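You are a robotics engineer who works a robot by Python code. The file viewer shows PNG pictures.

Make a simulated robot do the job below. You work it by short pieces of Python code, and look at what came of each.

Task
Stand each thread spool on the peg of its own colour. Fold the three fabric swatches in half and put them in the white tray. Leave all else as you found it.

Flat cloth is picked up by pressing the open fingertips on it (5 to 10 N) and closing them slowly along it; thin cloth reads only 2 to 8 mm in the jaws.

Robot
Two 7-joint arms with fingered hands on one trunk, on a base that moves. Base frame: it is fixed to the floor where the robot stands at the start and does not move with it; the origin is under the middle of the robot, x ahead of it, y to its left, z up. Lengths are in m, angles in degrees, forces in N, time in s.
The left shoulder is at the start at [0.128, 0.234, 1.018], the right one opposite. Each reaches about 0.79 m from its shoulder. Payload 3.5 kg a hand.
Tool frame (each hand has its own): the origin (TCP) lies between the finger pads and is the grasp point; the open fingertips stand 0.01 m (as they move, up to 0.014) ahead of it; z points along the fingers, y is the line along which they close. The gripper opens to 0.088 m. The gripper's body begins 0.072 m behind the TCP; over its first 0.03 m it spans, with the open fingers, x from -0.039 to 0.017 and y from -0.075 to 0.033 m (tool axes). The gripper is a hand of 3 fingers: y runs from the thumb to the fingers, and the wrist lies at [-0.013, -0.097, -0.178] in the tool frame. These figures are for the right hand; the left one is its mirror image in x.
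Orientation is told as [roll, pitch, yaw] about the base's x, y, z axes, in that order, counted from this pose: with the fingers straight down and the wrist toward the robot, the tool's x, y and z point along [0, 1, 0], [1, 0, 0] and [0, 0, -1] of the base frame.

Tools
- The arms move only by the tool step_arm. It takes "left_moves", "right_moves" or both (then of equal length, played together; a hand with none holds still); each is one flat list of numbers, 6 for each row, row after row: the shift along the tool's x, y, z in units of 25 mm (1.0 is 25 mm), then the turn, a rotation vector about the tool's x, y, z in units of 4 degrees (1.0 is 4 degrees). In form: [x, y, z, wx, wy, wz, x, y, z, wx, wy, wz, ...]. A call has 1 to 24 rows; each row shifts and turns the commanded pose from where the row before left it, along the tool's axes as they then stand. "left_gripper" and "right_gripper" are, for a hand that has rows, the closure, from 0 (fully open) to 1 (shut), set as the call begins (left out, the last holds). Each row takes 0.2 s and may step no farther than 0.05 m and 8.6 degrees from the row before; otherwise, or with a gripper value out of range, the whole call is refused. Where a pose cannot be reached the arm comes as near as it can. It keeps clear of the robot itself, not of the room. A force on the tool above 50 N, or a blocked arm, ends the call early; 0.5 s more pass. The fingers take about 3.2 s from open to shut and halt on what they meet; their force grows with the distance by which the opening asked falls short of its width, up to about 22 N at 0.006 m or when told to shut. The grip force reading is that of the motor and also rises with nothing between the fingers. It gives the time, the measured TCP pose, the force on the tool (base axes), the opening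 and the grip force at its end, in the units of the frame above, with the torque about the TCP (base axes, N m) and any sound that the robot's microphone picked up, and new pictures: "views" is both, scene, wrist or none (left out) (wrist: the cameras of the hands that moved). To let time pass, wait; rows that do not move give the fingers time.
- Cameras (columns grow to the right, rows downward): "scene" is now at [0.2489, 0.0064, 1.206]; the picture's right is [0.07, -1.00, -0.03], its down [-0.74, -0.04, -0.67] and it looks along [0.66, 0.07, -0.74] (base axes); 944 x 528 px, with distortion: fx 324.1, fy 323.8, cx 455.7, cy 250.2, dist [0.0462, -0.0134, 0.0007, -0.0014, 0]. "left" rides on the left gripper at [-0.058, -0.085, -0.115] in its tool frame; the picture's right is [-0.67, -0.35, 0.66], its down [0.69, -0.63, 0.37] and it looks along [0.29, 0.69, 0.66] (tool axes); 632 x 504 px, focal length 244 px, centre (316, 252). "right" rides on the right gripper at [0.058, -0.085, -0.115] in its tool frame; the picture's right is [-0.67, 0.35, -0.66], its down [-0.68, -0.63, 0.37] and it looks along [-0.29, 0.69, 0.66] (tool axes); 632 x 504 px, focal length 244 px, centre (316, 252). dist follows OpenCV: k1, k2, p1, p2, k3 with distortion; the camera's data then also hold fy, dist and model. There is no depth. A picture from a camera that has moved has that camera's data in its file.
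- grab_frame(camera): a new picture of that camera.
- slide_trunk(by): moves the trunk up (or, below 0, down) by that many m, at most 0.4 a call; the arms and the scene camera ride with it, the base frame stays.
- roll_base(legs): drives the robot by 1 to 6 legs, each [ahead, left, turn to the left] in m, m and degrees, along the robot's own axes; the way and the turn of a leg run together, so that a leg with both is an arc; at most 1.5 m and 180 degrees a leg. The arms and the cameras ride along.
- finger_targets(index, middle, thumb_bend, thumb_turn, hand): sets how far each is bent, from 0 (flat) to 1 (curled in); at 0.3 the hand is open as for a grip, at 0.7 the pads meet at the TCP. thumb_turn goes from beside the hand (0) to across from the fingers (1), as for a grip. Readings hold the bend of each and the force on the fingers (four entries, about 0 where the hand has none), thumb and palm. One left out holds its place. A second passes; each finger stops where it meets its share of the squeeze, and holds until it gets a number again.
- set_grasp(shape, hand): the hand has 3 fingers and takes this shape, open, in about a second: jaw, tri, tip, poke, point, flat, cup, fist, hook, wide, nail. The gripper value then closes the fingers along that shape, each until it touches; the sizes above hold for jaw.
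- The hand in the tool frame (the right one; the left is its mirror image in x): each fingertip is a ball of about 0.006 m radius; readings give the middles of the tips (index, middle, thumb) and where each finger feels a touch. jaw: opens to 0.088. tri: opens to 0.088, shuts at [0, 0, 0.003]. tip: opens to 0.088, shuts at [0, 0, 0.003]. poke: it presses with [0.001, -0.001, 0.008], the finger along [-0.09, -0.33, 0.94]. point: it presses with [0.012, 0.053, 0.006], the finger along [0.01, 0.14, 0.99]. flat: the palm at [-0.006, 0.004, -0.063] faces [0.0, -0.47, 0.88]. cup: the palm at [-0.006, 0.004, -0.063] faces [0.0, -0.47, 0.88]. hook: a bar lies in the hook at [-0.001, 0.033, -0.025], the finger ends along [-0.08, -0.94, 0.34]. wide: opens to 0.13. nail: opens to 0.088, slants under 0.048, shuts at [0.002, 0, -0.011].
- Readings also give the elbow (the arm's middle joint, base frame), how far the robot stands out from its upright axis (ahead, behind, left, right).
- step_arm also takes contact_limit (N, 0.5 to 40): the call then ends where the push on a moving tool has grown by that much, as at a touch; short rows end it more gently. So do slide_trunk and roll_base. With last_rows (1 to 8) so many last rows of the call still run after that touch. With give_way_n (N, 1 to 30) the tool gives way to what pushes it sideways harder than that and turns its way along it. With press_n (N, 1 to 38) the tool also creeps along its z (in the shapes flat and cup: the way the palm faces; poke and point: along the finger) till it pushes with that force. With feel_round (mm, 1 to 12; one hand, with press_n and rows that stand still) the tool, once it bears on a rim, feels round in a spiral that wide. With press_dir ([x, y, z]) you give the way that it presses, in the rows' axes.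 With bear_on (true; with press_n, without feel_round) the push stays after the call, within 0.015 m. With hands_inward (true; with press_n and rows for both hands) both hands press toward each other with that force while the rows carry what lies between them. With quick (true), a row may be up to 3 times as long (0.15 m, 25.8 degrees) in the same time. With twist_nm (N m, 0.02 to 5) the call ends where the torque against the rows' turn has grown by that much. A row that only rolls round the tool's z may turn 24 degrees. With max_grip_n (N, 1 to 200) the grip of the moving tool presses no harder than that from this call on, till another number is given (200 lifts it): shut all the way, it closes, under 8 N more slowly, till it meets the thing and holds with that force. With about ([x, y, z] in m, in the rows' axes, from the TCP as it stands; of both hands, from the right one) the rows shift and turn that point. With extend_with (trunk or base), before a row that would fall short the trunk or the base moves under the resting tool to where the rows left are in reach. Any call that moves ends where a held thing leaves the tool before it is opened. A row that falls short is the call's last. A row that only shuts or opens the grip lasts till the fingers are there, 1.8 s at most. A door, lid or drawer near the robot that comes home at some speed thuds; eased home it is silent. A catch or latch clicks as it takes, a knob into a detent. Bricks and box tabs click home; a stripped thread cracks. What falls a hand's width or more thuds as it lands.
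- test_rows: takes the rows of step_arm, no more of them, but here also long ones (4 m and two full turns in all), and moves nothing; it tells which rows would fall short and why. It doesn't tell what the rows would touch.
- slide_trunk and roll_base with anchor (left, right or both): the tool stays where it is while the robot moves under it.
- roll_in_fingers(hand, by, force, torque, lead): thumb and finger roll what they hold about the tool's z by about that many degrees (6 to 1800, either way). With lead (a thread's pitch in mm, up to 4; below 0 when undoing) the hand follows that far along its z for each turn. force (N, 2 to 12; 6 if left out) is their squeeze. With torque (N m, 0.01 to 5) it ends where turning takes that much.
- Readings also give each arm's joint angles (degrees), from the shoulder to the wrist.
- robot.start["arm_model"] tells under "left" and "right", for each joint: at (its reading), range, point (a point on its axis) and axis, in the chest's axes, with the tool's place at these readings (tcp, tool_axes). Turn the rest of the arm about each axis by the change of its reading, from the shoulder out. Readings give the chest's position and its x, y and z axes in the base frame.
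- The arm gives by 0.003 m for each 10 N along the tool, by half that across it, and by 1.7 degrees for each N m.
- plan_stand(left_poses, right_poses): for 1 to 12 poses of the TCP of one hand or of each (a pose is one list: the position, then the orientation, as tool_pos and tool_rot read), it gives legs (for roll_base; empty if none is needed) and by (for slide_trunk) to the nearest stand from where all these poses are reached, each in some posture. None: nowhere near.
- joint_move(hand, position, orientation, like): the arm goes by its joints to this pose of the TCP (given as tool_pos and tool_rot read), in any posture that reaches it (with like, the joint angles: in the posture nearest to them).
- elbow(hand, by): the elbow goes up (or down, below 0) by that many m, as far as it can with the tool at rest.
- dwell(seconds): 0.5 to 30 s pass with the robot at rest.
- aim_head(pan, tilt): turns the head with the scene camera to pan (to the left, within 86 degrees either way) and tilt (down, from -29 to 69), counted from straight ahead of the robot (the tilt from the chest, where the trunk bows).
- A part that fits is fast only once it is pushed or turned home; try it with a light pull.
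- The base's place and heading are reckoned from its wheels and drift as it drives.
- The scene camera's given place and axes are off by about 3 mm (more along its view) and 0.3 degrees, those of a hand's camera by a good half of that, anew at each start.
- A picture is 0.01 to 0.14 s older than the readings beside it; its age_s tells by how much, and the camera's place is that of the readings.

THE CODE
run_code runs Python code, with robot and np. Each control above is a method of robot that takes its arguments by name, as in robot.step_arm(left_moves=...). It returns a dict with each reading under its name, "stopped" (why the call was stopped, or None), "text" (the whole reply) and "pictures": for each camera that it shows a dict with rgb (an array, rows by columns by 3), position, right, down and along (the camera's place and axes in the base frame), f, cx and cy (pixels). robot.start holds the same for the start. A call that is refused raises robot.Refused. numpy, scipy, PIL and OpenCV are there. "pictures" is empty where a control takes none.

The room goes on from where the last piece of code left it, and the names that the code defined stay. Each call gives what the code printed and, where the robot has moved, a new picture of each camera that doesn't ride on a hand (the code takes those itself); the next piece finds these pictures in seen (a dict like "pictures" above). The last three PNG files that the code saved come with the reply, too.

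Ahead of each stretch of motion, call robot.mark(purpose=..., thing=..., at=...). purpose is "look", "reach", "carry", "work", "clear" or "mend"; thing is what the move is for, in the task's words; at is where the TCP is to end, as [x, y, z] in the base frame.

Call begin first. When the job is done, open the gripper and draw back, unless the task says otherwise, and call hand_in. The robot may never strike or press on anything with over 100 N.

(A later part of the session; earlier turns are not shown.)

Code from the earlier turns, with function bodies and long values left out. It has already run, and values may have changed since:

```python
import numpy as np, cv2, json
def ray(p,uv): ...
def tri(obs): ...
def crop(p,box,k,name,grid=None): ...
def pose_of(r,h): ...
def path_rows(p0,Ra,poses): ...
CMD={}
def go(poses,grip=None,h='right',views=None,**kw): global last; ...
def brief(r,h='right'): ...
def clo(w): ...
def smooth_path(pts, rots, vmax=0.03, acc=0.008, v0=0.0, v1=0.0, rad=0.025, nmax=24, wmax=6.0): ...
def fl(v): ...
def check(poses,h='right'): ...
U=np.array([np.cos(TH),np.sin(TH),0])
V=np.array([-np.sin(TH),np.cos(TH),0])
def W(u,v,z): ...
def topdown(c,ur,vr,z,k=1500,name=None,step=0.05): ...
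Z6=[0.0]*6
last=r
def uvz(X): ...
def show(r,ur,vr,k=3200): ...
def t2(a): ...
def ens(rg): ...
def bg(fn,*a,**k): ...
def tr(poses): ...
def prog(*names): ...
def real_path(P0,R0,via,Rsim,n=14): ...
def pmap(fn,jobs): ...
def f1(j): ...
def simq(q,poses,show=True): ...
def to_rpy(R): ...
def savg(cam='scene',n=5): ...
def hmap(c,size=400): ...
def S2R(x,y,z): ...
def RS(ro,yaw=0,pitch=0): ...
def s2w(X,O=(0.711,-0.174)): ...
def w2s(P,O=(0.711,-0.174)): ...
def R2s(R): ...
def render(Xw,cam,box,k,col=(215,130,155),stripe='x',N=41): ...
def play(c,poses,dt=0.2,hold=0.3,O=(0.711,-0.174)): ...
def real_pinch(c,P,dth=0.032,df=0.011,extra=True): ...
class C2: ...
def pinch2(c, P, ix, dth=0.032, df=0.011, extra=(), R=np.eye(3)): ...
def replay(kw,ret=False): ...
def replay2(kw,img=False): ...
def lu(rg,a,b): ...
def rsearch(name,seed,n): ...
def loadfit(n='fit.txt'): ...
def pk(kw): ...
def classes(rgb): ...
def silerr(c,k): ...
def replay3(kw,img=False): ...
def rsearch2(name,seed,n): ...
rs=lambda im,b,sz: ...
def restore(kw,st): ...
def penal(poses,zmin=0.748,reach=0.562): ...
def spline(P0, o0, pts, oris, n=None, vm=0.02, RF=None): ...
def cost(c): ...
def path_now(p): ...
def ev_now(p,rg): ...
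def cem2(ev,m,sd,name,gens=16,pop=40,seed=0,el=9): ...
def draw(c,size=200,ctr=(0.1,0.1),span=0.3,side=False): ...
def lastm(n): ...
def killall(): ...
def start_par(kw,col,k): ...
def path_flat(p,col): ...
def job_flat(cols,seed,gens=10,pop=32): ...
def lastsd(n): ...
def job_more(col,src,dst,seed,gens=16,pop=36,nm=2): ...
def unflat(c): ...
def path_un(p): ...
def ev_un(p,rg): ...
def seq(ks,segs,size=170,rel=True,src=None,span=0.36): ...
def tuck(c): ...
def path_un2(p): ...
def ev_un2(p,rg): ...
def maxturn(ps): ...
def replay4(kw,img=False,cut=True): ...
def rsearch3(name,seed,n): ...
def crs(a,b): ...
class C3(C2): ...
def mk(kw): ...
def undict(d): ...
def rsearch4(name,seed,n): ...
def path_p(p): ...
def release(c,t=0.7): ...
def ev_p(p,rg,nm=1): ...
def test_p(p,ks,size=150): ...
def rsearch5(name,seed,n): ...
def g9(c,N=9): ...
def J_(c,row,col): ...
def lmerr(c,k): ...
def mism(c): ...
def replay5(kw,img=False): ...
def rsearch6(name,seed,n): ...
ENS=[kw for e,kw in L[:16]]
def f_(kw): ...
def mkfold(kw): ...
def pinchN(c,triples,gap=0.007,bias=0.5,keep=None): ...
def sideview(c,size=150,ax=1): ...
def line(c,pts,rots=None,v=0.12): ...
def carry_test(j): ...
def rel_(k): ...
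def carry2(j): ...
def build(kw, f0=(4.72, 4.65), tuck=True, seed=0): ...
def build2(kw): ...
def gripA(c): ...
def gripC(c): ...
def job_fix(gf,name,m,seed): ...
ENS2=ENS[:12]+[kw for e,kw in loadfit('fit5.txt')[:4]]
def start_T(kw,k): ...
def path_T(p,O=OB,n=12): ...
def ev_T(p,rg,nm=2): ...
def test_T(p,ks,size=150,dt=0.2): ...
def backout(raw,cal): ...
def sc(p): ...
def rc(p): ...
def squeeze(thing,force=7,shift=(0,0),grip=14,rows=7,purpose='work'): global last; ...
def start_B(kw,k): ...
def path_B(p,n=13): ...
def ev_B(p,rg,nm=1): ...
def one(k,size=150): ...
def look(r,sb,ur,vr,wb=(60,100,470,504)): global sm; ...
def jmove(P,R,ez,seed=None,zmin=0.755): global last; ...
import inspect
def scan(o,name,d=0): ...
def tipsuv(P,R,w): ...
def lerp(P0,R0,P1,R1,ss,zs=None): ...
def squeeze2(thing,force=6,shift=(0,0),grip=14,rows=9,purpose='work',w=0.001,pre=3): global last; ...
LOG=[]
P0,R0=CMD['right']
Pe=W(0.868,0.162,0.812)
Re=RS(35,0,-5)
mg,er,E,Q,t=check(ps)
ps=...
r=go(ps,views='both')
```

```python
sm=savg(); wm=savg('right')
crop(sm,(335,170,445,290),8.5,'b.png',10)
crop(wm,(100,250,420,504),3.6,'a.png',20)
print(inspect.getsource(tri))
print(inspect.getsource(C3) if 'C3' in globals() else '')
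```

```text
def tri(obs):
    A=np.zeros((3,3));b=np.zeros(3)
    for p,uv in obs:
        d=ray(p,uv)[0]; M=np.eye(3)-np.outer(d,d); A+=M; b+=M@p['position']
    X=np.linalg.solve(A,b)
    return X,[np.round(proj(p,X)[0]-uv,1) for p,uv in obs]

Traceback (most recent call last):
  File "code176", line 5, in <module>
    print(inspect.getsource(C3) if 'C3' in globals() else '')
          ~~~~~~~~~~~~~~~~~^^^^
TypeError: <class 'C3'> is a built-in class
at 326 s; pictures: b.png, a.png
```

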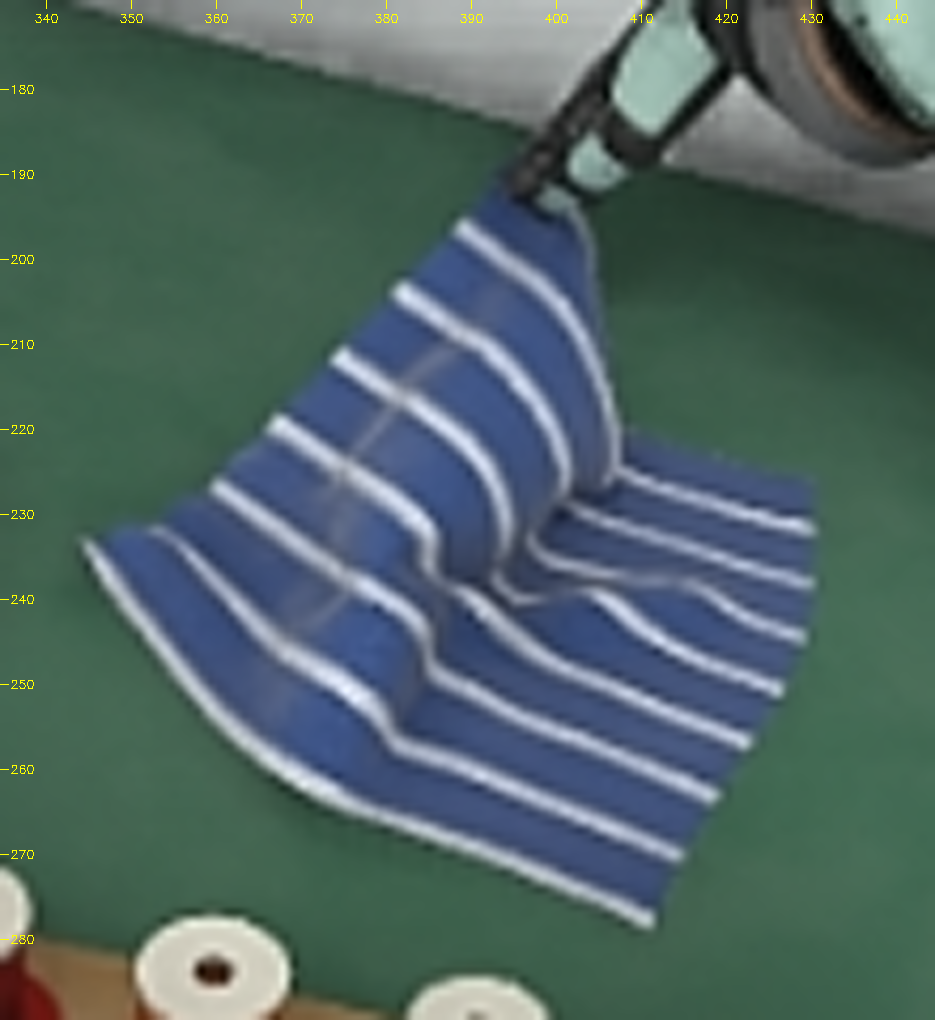

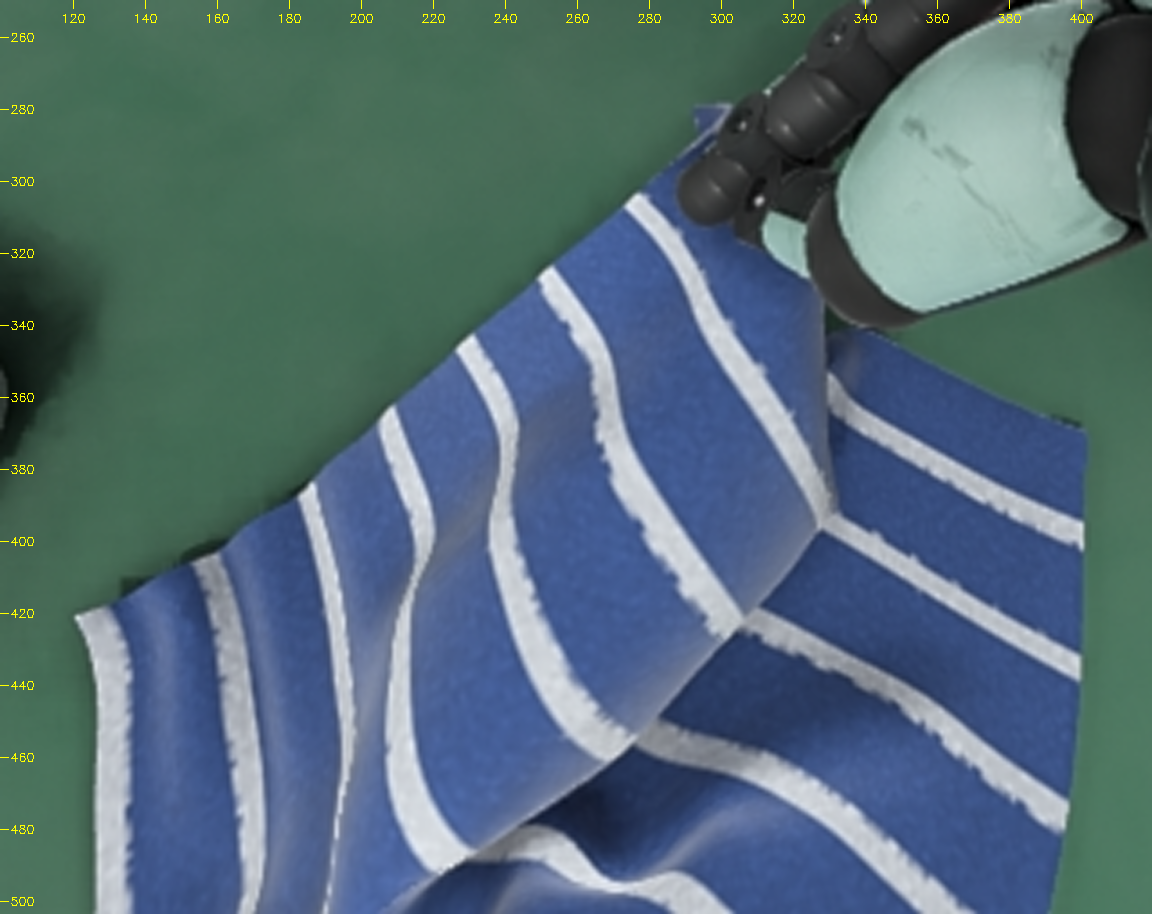

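```python
S_=sc(sm); R_=rc(wm)
pairs=[((344.5,233.5),(124,420.5)),((353,232),(157,404.5)),((360,226.5),(185,385.5)),((366.5,219.3),(207,363.5)),((374.3,211.3),(229,344.5)),((381.3,203.7),(251,325)),((388.8,196.3),(276,305))]
for a,b in pairs:
    X,e=tri([(S_,np.array(a)),(R_,np.array(b))]); print(np.round(uvz(X),3),e)
for a in [(411.3,278),(430,226),(375,264),(380,256.5),(385.5,248.5)]:
    d=ray(S_,np.array(a))[0]; X=S_['position']+d*(0.722-S_['position'][2])/d[2]; print(a,np.round(uvz(X),3))
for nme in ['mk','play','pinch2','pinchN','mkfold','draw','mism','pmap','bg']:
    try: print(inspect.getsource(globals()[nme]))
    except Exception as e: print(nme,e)
print(ENS,ENS2)
```

```text
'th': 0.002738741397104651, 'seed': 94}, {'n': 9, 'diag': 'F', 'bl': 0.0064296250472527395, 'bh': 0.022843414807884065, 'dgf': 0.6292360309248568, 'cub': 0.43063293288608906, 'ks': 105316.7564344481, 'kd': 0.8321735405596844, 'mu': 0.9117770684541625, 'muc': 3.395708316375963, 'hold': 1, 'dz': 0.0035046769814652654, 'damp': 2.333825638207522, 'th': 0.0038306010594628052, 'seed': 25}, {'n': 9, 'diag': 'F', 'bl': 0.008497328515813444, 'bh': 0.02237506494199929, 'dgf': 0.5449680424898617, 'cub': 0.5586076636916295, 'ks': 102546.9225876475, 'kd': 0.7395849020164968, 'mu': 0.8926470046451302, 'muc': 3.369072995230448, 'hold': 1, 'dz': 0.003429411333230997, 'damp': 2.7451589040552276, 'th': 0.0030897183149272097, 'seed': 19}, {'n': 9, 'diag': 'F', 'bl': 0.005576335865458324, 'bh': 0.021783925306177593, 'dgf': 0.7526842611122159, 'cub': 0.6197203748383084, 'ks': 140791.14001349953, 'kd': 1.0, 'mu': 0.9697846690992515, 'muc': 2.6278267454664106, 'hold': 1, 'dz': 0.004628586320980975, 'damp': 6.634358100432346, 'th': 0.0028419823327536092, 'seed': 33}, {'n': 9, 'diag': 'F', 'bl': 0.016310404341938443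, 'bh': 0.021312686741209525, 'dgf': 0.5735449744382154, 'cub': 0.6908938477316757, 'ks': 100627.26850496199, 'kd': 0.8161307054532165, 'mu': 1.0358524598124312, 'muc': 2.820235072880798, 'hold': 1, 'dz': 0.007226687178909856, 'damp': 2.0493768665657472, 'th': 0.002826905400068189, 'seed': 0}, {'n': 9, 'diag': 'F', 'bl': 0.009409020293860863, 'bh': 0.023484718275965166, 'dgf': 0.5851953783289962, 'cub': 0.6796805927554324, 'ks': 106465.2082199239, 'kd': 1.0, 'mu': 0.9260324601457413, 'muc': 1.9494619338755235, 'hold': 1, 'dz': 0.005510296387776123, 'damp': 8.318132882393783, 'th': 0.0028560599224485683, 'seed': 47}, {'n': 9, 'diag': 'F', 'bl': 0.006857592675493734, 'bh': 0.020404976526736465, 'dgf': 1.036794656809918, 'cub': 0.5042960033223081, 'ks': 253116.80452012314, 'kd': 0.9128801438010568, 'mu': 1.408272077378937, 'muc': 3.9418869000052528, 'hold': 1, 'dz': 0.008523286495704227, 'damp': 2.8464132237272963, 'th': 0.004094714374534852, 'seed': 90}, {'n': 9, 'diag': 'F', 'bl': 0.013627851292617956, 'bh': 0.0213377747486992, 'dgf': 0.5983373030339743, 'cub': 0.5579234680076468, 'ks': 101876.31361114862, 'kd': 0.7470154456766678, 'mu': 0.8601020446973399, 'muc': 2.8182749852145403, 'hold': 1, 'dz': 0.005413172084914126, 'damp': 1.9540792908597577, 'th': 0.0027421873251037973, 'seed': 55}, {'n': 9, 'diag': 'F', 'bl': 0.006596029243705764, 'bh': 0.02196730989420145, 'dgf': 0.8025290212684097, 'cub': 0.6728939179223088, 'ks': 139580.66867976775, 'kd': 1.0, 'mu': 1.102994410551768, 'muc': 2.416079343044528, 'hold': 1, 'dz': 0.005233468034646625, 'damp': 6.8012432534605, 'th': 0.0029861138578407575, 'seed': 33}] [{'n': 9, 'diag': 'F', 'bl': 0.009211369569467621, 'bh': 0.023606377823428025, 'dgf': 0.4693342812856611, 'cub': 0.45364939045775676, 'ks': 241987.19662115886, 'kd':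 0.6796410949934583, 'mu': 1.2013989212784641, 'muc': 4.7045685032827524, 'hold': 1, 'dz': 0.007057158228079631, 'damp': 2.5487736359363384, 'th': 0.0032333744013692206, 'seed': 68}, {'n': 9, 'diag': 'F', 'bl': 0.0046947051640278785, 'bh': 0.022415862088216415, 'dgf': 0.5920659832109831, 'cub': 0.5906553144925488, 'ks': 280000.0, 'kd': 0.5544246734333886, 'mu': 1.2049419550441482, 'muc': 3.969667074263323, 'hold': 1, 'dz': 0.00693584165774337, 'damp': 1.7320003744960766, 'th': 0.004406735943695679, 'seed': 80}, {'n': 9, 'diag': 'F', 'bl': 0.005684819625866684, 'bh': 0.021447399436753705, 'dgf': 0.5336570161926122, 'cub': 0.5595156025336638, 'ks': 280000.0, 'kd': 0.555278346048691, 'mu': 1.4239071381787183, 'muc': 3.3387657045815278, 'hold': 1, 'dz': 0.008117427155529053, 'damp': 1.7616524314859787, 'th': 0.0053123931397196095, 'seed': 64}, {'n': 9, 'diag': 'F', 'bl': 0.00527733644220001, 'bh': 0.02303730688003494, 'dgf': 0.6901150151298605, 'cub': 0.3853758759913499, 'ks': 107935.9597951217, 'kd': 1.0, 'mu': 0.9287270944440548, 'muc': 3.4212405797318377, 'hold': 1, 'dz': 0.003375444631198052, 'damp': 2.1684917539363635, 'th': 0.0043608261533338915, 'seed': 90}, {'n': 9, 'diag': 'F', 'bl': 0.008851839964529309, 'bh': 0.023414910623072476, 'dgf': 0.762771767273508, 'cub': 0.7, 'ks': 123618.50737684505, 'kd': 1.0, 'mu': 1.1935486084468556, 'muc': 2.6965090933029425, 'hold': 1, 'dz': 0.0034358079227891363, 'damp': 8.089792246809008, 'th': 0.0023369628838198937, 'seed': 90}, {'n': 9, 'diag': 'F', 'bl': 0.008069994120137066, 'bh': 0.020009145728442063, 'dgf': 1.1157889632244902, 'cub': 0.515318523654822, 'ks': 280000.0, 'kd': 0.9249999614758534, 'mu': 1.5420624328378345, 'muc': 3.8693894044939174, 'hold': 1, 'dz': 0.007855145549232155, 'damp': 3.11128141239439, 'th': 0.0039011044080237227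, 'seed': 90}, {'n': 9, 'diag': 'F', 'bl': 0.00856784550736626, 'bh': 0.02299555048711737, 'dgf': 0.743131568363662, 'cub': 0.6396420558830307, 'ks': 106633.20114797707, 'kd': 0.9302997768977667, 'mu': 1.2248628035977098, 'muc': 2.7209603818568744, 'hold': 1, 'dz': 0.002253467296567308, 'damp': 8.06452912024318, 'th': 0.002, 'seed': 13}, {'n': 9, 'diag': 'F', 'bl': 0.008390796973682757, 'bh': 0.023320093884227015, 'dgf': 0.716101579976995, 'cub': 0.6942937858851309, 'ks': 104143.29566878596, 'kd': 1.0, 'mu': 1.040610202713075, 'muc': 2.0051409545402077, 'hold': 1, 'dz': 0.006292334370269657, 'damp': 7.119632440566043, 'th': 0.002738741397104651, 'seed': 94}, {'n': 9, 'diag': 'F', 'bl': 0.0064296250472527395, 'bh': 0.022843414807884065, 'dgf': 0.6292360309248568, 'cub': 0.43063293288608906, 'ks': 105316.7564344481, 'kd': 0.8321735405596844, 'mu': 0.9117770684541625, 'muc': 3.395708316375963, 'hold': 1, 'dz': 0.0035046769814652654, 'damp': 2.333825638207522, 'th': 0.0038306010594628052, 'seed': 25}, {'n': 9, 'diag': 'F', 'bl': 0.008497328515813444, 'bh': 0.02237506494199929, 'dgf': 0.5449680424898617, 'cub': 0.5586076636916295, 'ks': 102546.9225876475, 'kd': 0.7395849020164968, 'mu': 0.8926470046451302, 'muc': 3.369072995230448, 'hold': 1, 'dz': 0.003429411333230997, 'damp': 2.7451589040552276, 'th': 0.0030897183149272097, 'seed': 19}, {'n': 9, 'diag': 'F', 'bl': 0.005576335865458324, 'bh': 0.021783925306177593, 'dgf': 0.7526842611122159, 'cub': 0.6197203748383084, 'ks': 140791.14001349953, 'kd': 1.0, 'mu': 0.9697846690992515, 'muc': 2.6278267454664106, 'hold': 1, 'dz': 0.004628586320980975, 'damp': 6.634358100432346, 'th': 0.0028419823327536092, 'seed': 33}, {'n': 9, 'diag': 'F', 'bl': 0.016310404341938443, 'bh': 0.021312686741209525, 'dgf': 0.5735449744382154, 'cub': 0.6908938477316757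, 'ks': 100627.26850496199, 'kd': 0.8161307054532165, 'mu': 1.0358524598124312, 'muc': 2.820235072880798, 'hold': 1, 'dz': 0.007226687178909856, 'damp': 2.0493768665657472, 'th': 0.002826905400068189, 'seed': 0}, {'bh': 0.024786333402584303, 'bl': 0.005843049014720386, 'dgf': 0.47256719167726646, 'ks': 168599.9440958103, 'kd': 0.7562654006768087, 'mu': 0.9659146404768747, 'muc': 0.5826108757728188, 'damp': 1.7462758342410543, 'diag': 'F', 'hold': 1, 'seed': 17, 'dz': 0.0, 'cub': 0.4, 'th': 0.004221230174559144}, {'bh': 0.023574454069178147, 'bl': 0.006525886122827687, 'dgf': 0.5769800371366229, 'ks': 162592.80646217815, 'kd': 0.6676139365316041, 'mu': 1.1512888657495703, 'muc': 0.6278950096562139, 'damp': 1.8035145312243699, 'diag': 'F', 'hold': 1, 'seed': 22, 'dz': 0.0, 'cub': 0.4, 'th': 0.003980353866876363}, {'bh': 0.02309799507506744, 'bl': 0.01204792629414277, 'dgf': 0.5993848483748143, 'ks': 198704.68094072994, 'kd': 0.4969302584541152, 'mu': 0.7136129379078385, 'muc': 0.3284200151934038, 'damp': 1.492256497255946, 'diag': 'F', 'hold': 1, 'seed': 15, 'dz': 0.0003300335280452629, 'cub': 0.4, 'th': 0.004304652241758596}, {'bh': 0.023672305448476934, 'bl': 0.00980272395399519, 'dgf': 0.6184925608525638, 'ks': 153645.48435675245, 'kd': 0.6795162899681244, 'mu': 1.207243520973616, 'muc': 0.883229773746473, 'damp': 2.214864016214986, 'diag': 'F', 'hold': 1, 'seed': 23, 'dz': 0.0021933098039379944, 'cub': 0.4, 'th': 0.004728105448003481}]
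at 326 s; pictures: none, as the robot has not moved
```

```python
EDGE=[]
for a,b in pairs:
    X,e=tri([(S_,np.array(a)),(R_,np.array(b))]); print(np.round(uvz(X),3),e); EDGE.append(uvz(X))
for a in [(411.3,278),(430,226),(375,264),(380,256.5),(385.5,248.5)]:
    d=ray(S_,np.array(a))[0]; X=S_['position']+d*(0.722-S_['position'][2])/d[2]; print(a,np.round(uvz(X),3))
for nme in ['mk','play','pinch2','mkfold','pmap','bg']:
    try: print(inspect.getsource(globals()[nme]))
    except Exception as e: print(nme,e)
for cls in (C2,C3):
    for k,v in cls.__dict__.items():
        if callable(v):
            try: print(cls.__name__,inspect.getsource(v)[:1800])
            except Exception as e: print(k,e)
```

```text
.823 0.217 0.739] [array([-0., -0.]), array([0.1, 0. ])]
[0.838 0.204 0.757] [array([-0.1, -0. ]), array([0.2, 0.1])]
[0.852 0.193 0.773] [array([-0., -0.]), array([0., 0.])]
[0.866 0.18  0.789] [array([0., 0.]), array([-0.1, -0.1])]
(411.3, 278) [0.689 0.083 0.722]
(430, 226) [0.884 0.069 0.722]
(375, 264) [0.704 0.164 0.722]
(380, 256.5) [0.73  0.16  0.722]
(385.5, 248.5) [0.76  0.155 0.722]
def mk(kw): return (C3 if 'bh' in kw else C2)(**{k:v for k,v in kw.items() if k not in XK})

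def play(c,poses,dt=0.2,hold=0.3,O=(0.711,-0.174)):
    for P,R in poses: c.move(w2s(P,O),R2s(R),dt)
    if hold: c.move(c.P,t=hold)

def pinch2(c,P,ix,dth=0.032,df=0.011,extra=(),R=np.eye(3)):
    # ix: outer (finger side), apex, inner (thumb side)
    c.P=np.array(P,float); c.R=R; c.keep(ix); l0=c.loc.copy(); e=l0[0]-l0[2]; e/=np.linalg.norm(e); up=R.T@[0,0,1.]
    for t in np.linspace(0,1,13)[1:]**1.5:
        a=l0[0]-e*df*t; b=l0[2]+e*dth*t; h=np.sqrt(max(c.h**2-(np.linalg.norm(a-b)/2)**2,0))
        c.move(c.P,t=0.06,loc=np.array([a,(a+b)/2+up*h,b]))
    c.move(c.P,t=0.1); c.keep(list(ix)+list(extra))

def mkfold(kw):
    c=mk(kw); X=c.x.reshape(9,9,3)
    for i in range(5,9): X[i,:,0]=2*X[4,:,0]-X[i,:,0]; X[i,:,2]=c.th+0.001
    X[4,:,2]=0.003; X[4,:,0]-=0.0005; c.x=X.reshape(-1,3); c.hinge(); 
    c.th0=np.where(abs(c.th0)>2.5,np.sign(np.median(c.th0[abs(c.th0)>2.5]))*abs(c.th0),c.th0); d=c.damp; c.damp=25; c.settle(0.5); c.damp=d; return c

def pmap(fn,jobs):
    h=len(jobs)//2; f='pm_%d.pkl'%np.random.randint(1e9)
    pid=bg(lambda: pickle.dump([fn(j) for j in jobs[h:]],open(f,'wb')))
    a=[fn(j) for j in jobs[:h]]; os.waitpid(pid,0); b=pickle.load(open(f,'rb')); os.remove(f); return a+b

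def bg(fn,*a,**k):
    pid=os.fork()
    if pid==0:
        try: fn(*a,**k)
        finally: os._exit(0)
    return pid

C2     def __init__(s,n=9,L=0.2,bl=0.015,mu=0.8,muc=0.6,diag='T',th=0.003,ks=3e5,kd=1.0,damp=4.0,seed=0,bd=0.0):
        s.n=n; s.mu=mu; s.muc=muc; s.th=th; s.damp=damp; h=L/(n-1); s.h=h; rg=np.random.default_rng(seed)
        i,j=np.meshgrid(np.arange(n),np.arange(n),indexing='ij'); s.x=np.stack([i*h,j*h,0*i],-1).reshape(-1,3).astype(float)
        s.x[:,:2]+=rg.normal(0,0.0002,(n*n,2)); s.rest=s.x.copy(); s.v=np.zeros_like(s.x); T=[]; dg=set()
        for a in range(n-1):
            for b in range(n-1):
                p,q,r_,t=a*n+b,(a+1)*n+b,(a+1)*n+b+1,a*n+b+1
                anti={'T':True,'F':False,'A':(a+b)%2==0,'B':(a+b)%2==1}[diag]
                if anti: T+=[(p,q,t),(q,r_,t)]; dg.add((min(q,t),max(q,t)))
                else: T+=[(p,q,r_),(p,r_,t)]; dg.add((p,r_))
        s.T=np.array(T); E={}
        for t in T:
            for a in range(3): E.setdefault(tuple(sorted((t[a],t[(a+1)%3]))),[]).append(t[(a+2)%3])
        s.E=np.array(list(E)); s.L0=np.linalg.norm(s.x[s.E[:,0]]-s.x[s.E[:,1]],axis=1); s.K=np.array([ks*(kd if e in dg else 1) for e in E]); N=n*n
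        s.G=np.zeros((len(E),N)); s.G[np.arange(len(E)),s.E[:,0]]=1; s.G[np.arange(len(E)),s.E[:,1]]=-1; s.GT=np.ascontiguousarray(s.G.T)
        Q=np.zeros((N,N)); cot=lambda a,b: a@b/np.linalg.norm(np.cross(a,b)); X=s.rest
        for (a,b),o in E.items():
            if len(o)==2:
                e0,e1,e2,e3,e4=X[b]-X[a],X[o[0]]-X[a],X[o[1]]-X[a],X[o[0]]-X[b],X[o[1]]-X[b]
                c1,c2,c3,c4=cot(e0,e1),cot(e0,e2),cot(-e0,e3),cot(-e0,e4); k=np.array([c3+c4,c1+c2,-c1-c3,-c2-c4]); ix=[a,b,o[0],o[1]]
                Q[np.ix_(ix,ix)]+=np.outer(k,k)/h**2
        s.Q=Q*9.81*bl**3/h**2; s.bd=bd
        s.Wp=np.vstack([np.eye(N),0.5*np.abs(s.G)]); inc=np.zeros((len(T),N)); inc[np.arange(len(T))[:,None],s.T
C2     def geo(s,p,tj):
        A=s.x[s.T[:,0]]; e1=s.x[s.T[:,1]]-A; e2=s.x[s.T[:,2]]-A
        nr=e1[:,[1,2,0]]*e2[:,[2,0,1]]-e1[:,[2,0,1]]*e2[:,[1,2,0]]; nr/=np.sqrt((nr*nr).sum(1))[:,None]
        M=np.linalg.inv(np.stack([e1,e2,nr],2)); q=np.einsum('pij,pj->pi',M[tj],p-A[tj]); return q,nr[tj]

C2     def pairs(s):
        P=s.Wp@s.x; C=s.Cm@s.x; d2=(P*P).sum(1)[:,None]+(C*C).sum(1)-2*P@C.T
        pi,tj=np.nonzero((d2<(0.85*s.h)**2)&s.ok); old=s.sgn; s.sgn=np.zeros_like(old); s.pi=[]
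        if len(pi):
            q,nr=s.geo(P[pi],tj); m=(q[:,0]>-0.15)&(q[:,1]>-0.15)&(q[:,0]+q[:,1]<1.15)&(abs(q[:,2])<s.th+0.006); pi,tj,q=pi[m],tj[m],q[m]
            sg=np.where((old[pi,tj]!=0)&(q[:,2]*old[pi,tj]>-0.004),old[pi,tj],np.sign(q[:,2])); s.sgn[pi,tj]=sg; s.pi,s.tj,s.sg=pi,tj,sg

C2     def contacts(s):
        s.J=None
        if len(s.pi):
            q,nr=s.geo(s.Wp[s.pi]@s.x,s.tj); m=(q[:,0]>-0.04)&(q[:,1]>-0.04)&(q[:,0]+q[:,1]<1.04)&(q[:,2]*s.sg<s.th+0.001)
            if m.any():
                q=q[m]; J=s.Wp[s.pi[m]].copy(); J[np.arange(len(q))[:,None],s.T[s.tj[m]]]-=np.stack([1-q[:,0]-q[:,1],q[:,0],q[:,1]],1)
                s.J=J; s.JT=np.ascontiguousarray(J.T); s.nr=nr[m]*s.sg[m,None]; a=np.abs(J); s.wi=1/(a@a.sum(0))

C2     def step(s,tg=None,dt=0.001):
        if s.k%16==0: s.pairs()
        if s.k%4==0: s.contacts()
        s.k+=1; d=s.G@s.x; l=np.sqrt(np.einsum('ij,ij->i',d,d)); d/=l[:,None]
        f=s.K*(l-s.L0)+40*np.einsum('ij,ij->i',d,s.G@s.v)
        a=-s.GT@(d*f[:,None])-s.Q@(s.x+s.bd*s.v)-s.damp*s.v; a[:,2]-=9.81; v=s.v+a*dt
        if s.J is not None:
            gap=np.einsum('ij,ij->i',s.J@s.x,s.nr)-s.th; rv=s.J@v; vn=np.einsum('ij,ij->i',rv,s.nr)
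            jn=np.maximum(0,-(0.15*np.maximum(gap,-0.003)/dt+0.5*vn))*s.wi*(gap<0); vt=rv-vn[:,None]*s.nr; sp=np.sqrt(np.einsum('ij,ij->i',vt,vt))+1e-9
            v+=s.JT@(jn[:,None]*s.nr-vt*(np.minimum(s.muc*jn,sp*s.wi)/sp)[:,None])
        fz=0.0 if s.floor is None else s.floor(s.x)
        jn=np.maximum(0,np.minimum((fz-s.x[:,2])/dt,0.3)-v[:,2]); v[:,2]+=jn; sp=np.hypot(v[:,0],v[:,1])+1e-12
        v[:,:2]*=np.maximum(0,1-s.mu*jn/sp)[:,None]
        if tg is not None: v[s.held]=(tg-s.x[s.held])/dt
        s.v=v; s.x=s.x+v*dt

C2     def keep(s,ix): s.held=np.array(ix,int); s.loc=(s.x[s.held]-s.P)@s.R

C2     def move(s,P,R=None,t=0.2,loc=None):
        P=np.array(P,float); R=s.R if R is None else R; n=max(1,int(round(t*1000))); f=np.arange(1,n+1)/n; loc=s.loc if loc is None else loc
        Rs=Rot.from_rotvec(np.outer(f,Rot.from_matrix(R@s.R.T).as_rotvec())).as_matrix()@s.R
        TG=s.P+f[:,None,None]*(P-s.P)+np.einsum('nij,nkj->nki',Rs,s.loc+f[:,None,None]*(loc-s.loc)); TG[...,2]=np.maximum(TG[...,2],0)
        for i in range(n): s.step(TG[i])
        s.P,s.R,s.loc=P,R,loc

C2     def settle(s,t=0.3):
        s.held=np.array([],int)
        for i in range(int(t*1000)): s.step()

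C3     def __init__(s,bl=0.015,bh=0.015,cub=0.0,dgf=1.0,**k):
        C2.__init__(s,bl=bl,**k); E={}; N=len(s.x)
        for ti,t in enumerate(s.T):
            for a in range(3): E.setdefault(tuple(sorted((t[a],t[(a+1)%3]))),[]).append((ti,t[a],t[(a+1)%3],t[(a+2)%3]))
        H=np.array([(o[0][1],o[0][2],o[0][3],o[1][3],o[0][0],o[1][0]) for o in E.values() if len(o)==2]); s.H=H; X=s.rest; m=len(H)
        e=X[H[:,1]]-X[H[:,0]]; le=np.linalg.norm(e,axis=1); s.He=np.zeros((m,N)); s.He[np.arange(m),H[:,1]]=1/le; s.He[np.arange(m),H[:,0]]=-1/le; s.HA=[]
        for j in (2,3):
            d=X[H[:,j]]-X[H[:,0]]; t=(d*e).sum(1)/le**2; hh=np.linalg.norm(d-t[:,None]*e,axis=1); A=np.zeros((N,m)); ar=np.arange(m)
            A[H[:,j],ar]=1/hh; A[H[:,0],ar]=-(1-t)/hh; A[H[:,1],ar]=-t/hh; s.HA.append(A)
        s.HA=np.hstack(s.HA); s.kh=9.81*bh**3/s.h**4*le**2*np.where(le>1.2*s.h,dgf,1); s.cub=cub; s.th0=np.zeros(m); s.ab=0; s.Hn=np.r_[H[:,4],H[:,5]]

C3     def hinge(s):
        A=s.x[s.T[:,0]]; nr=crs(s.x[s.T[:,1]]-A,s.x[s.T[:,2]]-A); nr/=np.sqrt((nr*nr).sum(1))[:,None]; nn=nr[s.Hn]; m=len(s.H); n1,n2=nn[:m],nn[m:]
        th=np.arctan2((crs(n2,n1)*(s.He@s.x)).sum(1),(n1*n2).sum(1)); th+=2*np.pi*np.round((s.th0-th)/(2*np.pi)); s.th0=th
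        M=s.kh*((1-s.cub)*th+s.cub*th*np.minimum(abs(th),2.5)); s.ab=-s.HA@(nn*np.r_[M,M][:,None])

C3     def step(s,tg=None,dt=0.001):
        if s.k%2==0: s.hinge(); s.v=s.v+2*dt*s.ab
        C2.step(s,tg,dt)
at 326 s; pictures: none, as the robot has not moved
```

```python
print(np.round(EDGE,3)); print(np.round(np.linalg.norm(np.diff(np.array(EDGE),axis=0),axis=1),4))
import importlib.util, os
print({m:importlib.util.find_spec(m) is not None for m in ['numba','cffi','cython','torch','jax']}, os.cpu_count())
```

```text
[[0.773 0.25  0.725]
 [0.788 0.237 0.722]
 [0.806 0.226 0.728]
 [0.823 0.217 0.739]
 [0.838 0.204 0.757]
 [0.852 0.193 0.773]
 [0.866 0.18  0.789]]
[0.0205 0.0215 0.0229 0.026  0.0241 0.0248]
{'numba': False, 'cffi': False, 'cython': False, 'torch': False, 'jax': False} 2
at 326 s; pictures: none, as the robot has not moved
```

```python
P0,R0=CMD['right']
Pe=W(0.868,0.135,0.812); Re=RS(55,6,-8)
ps=lerp(P0,R0,Pe,Re,[0.08,0.25,0.5,0.75,0.92,1.0])
ps=[(p+[0,0,0.004*np.sin(np.pi*(i+1)/6)],R) for i,(p,R) in enumerate(ps)]
mg,er,E,Q,t=check(ps); print(mg,er,E[-1],Q[-1],t,maxturn(ps))
robot.mark(purpose='work',thing='fold blue fabric swatch in half',at=fl(Pe))
r=go(ps,views='both'); brief(r); LOG.append(r)
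sm=savg(); crop(sm,(335,170,445,290),8.5,'b.png',10); crop(r['pictures']['right'],(60,230,440,504),3.1,'a.png',20)
topdown(rc(r['pictures']['right']),(0.66,0.92),(0.03,0.29),0.722,3200,'c.png',step=0.025);
```

```text
63.920187050355764 3.3708696151172223e-08 [ 0.5764 -0.1334  0.8996] [ 15.0371  68.9707  15.169   80.0798  74.6786 -45.5048  90.193 ] every row is in reach 5.42972340521902
t 327.3 stop None pos [0.8447, 0.2413, 0.8101] [54.8, 8.1, 1.1] err [ 0.3 -0.8 -1.9] F [-1.0, 2.1, -0.8] w 0.0041 gf 13.6 [0.1, 0.0, 0.0, 0.0, 0.1, 0.1] 
   q [15.0, 68.6, 15.2, 80.1, 74.3, -45.3, 90.1] elb [0.575, -0.134, 0.898] tips [[0.0034, -0.0071, 0.0], [-0.009, 0.0118, 0.0015], [-0.0043, -0.0002, -0.0004]]
at 327 s; pictures: scene, b.png, a.png, c.png
```

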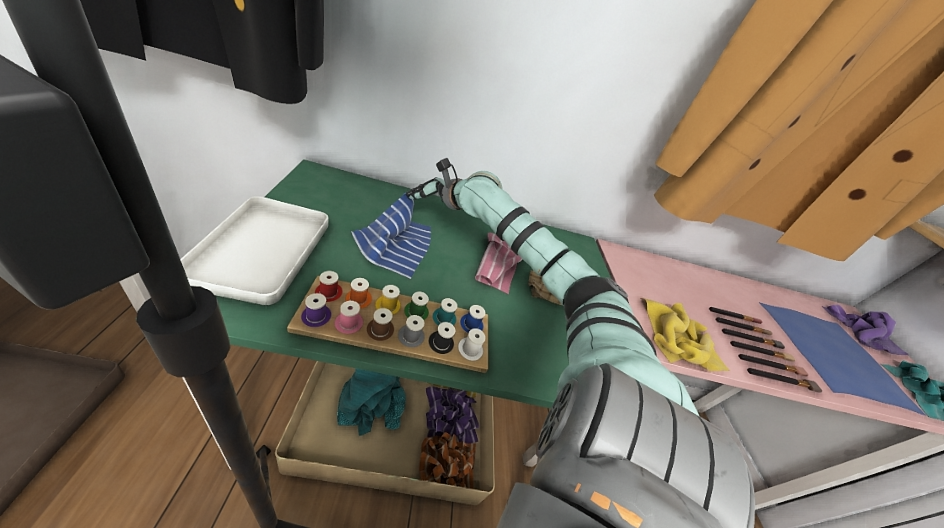

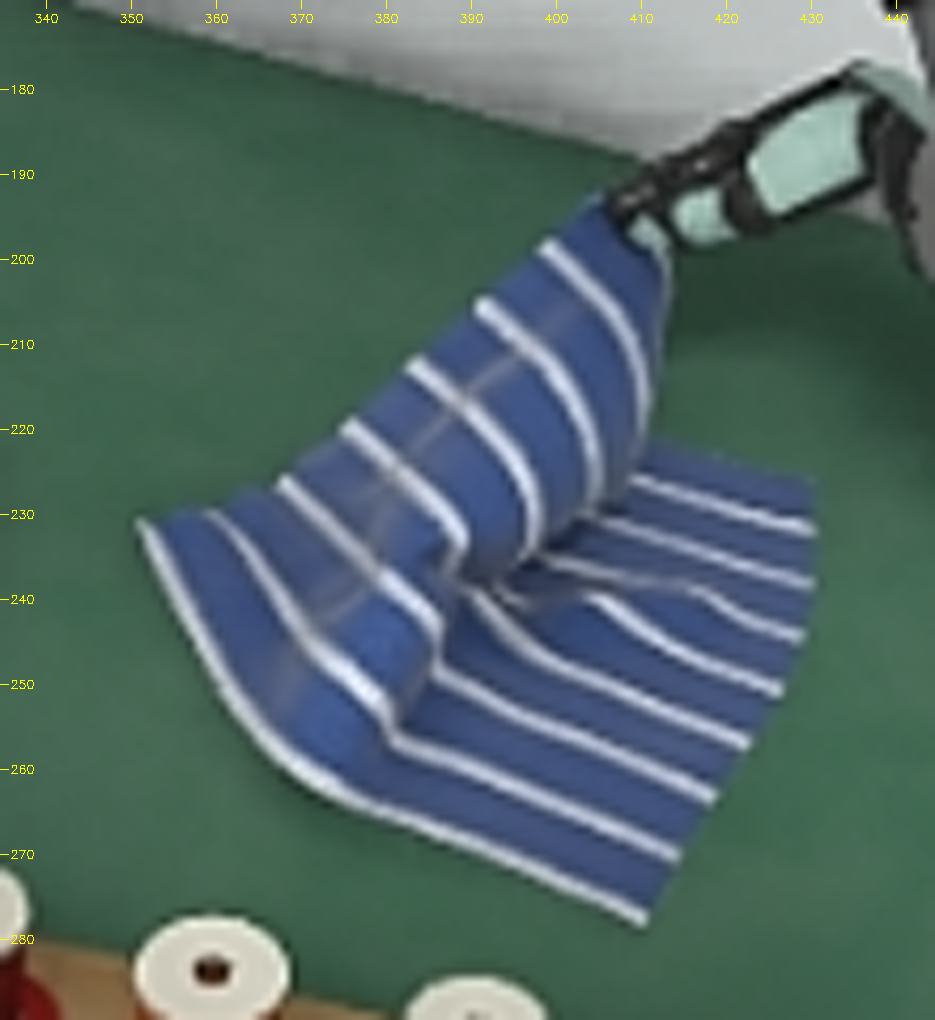

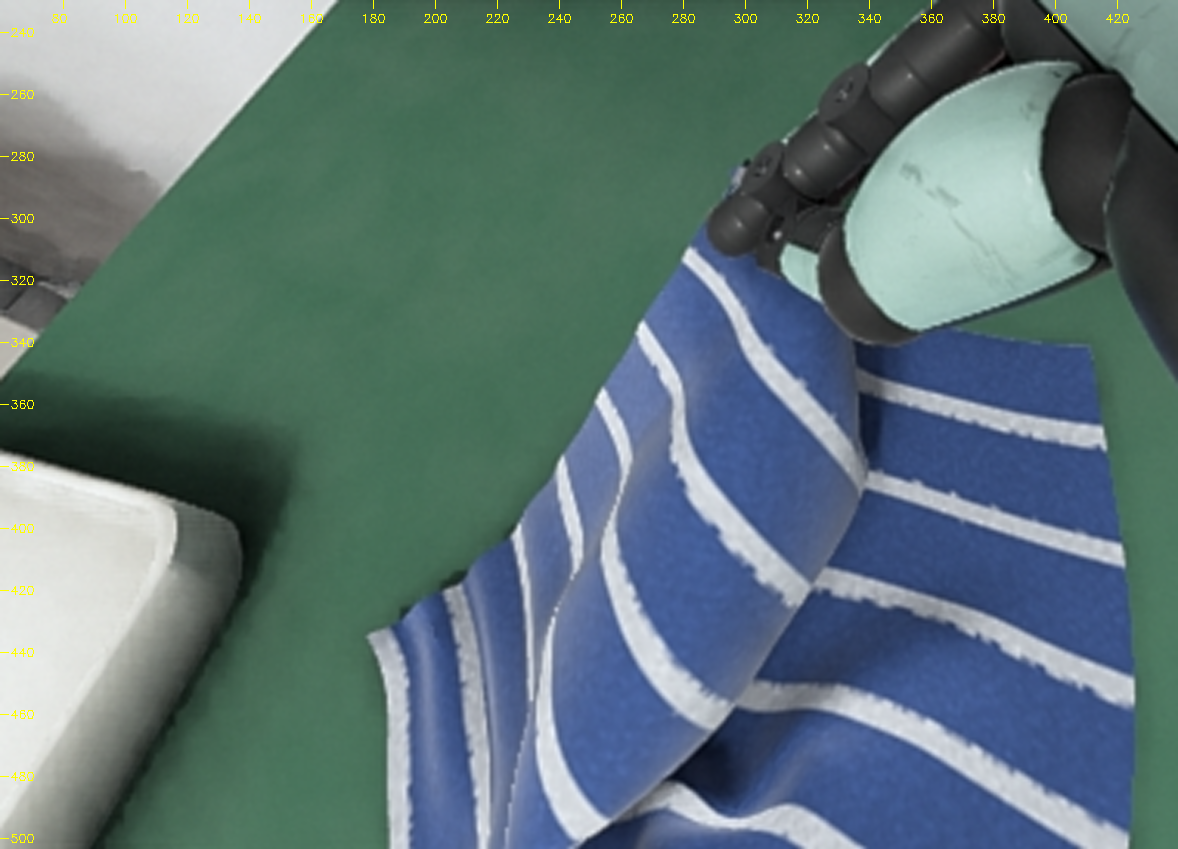

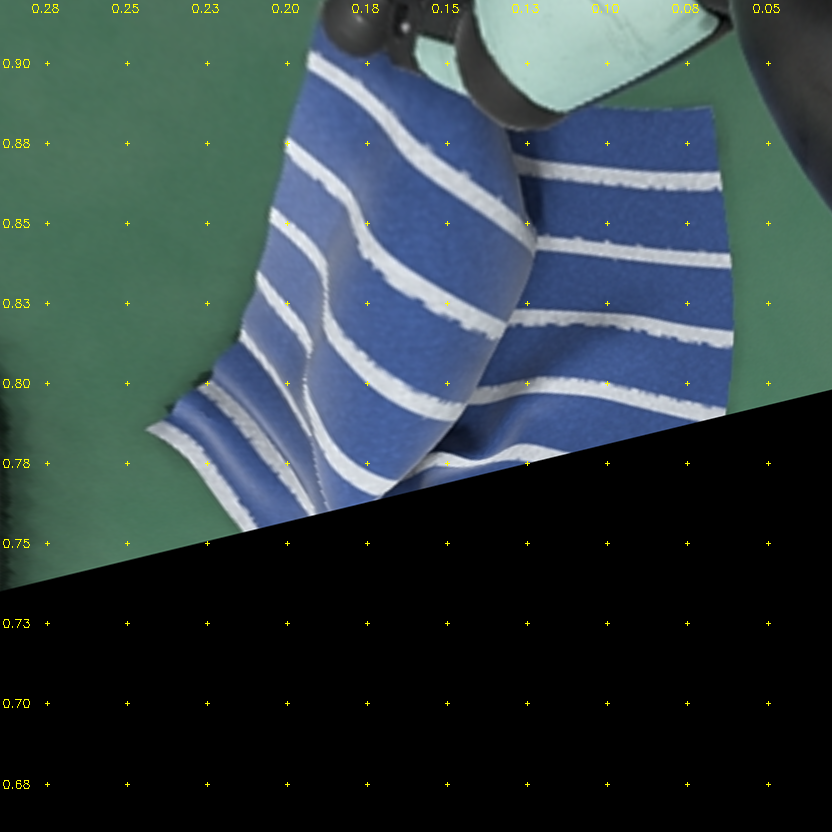

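```python
def curvetri(S_,cs,R_,cw):
    cs=np.array(cs,float); t=np.r_[0,np.cumsum(np.linalg.norm(np.diff(cs,axis=0),axis=1))]; tt=np.linspace(0,t[-1],150)
    D=np.stack([np.interp(tt,t,cs[:,k]) for k in (0,1)],1); out=[]
    for w in cw:
        best=min(((np.abs(e[0]).sum()+np.abs(e[1]).sum(),X) for X,e in (tri([(S_,d),(R_,np.array(w,float))]) for d in D)),key=lambda a:a[0])
        out.append(np.r_[uvz(best[1]),best[0]])
    return np.array(out)
S_=sc(sm); R_=rc(r['pictures']['right'])
for cs,cw in [([(399,198.5),(404,203.5),(408,209),(410,215),(410.5,221),(409,225.5)],[(282,312),(293,324),(302,341),(318,358),(331,374),(338,386)]),
              ([(391.5,205.5),(397,211),(402,217),(404.5,224),(404,230)],[(266,335),(277,353),(279,377),(298,402),(318,421)]),
              ([(383,212),(389,217),(394,223),(397.5,230),(397,235)],[(253,356),(262,378),(256,405),(268,437),(293,461)]),
              ([(375.5,219),(381,224),(386,229),(389,233),(388,237)],[(241,378),(246,408),(236,440),(238,475),(250,499)])]:
    o=curvetri(S_,cs,R_,cw); print(np.round(o,3), np.linalg.norm(np.diff(o[:,:3],axis=0),axis=1).sum())
print(uvz(tri([(S_,np.array((351,231.))),(R_,np.array((180,435.)))])[0]))
```

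```text
[[0.867 0.156 0.79  0.2  ]
 [0.86  0.147 0.788 0.2  ]
 [0.85  0.137 0.787 0.1  ]
 [0.844 0.127 0.779 0.1  ]
 [0.839 0.12  0.766 0.1  ]
 [0.838 0.118 0.745 0.   ]] 0.07712177696492324
[[0.855 0.17  0.774 2.5  ]
 [0.844 0.158 0.774 0.   ]
 [0.828 0.15  0.779 0.   ]
 [0.819 0.136 0.772 0.   ]
 [0.814 0.127 0.75  0.   ]] 0.07748366007840009
[[0.844 0.185 0.757 0.4  ]
 [0.83  0.17  0.759 0.   ]
 [0.812 0.164 0.769 0.2  ]
 [0.799 0.15  0.768 0.   ]
 [0.792 0.138 0.747 0.   ]] 0.0853071202438205
[[0.831 0.198 0.741 0.2  ]
 [0.812 0.182 0.746 0.1  ]
 [0.793 0.175 0.758 0.   ]
 [0.779 0.164 0.762 0.1  ]
 [0.772 0.154 0.759 0.   ]] 0.07922069329286599
[0.7861 0.2401 0.7249]
at 327 s; pictures: none, as the robot has not moved
```

```python
P0,R0=CMD['right']
Pe=W(0.866,0.203,0.790); Re=RS(46,0,-6)
ps=smooth_path([P0,W(0.868,0.17,0.811),Pe],[(0,R0),(1,Re)],vmax=0.016,acc=0.004,rad=0.03)
mg,er,E,Q,t=check(ps); print(len(ps),mg,er,E[-1],Q[-1],t,maxturn(ps))
robot.mark(purpose='work',thing='fold blue fabric swatch in half: set the fold on the midline',at=fl(Pe))
r=go(ps,views='both'); brief(r); LOG.append(r)
def look3(r,sb=(335,170,445,290),wb=(60,230,440,504),ur=(0.66,0.92),vr=(0.03,0.29)):
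    global sm
    sm=savg(); crop(sm,sb,min(10,1000/(sb[2]-sb[0])),'b.png',10); crop(r['pictures']['right'],wb,min(3.2,1150/(wb[2]-wb[0])),'a.png',20)
    topdown(rc(r['pictures']['right']),ur,vr,0.722,3200,'c.png',step=0.025)
look3(r,wb=(100,230,480,504))
```

```text
9 64.00907737337997 1.672372366601757e-07 [ 0.5882 -0.0652  0.8983] [ 33.7406  66.8941   0.6173  70.7841  73.3494 -52.0302  83.2328] every row is in reach 2.3508118347514952
t 329.4 stop None pos [0.8342, 0.308, 0.7876] [46.1, 6.1, 6.9] err [ 0.2 -1.3 -2.4] F [0.0, 1.1, -1.1] w 0.0041 gf 13.9 [0.1, 0.0, 0.0, 0.0, 0.0, 0.1] 
   q [33.1, 66.6, 1.1, 71.0, 72.8, -51.4, 83.4] elb [0.587, -0.067, 0.896] tips [[0.0034, -0.0071, 0.0], [-0.009, 0.0118, 0.0015], [-0.0043, -0.0002, -0.0004]]
at 329 s; pictures: scene, b.png, a.png, c.png
```

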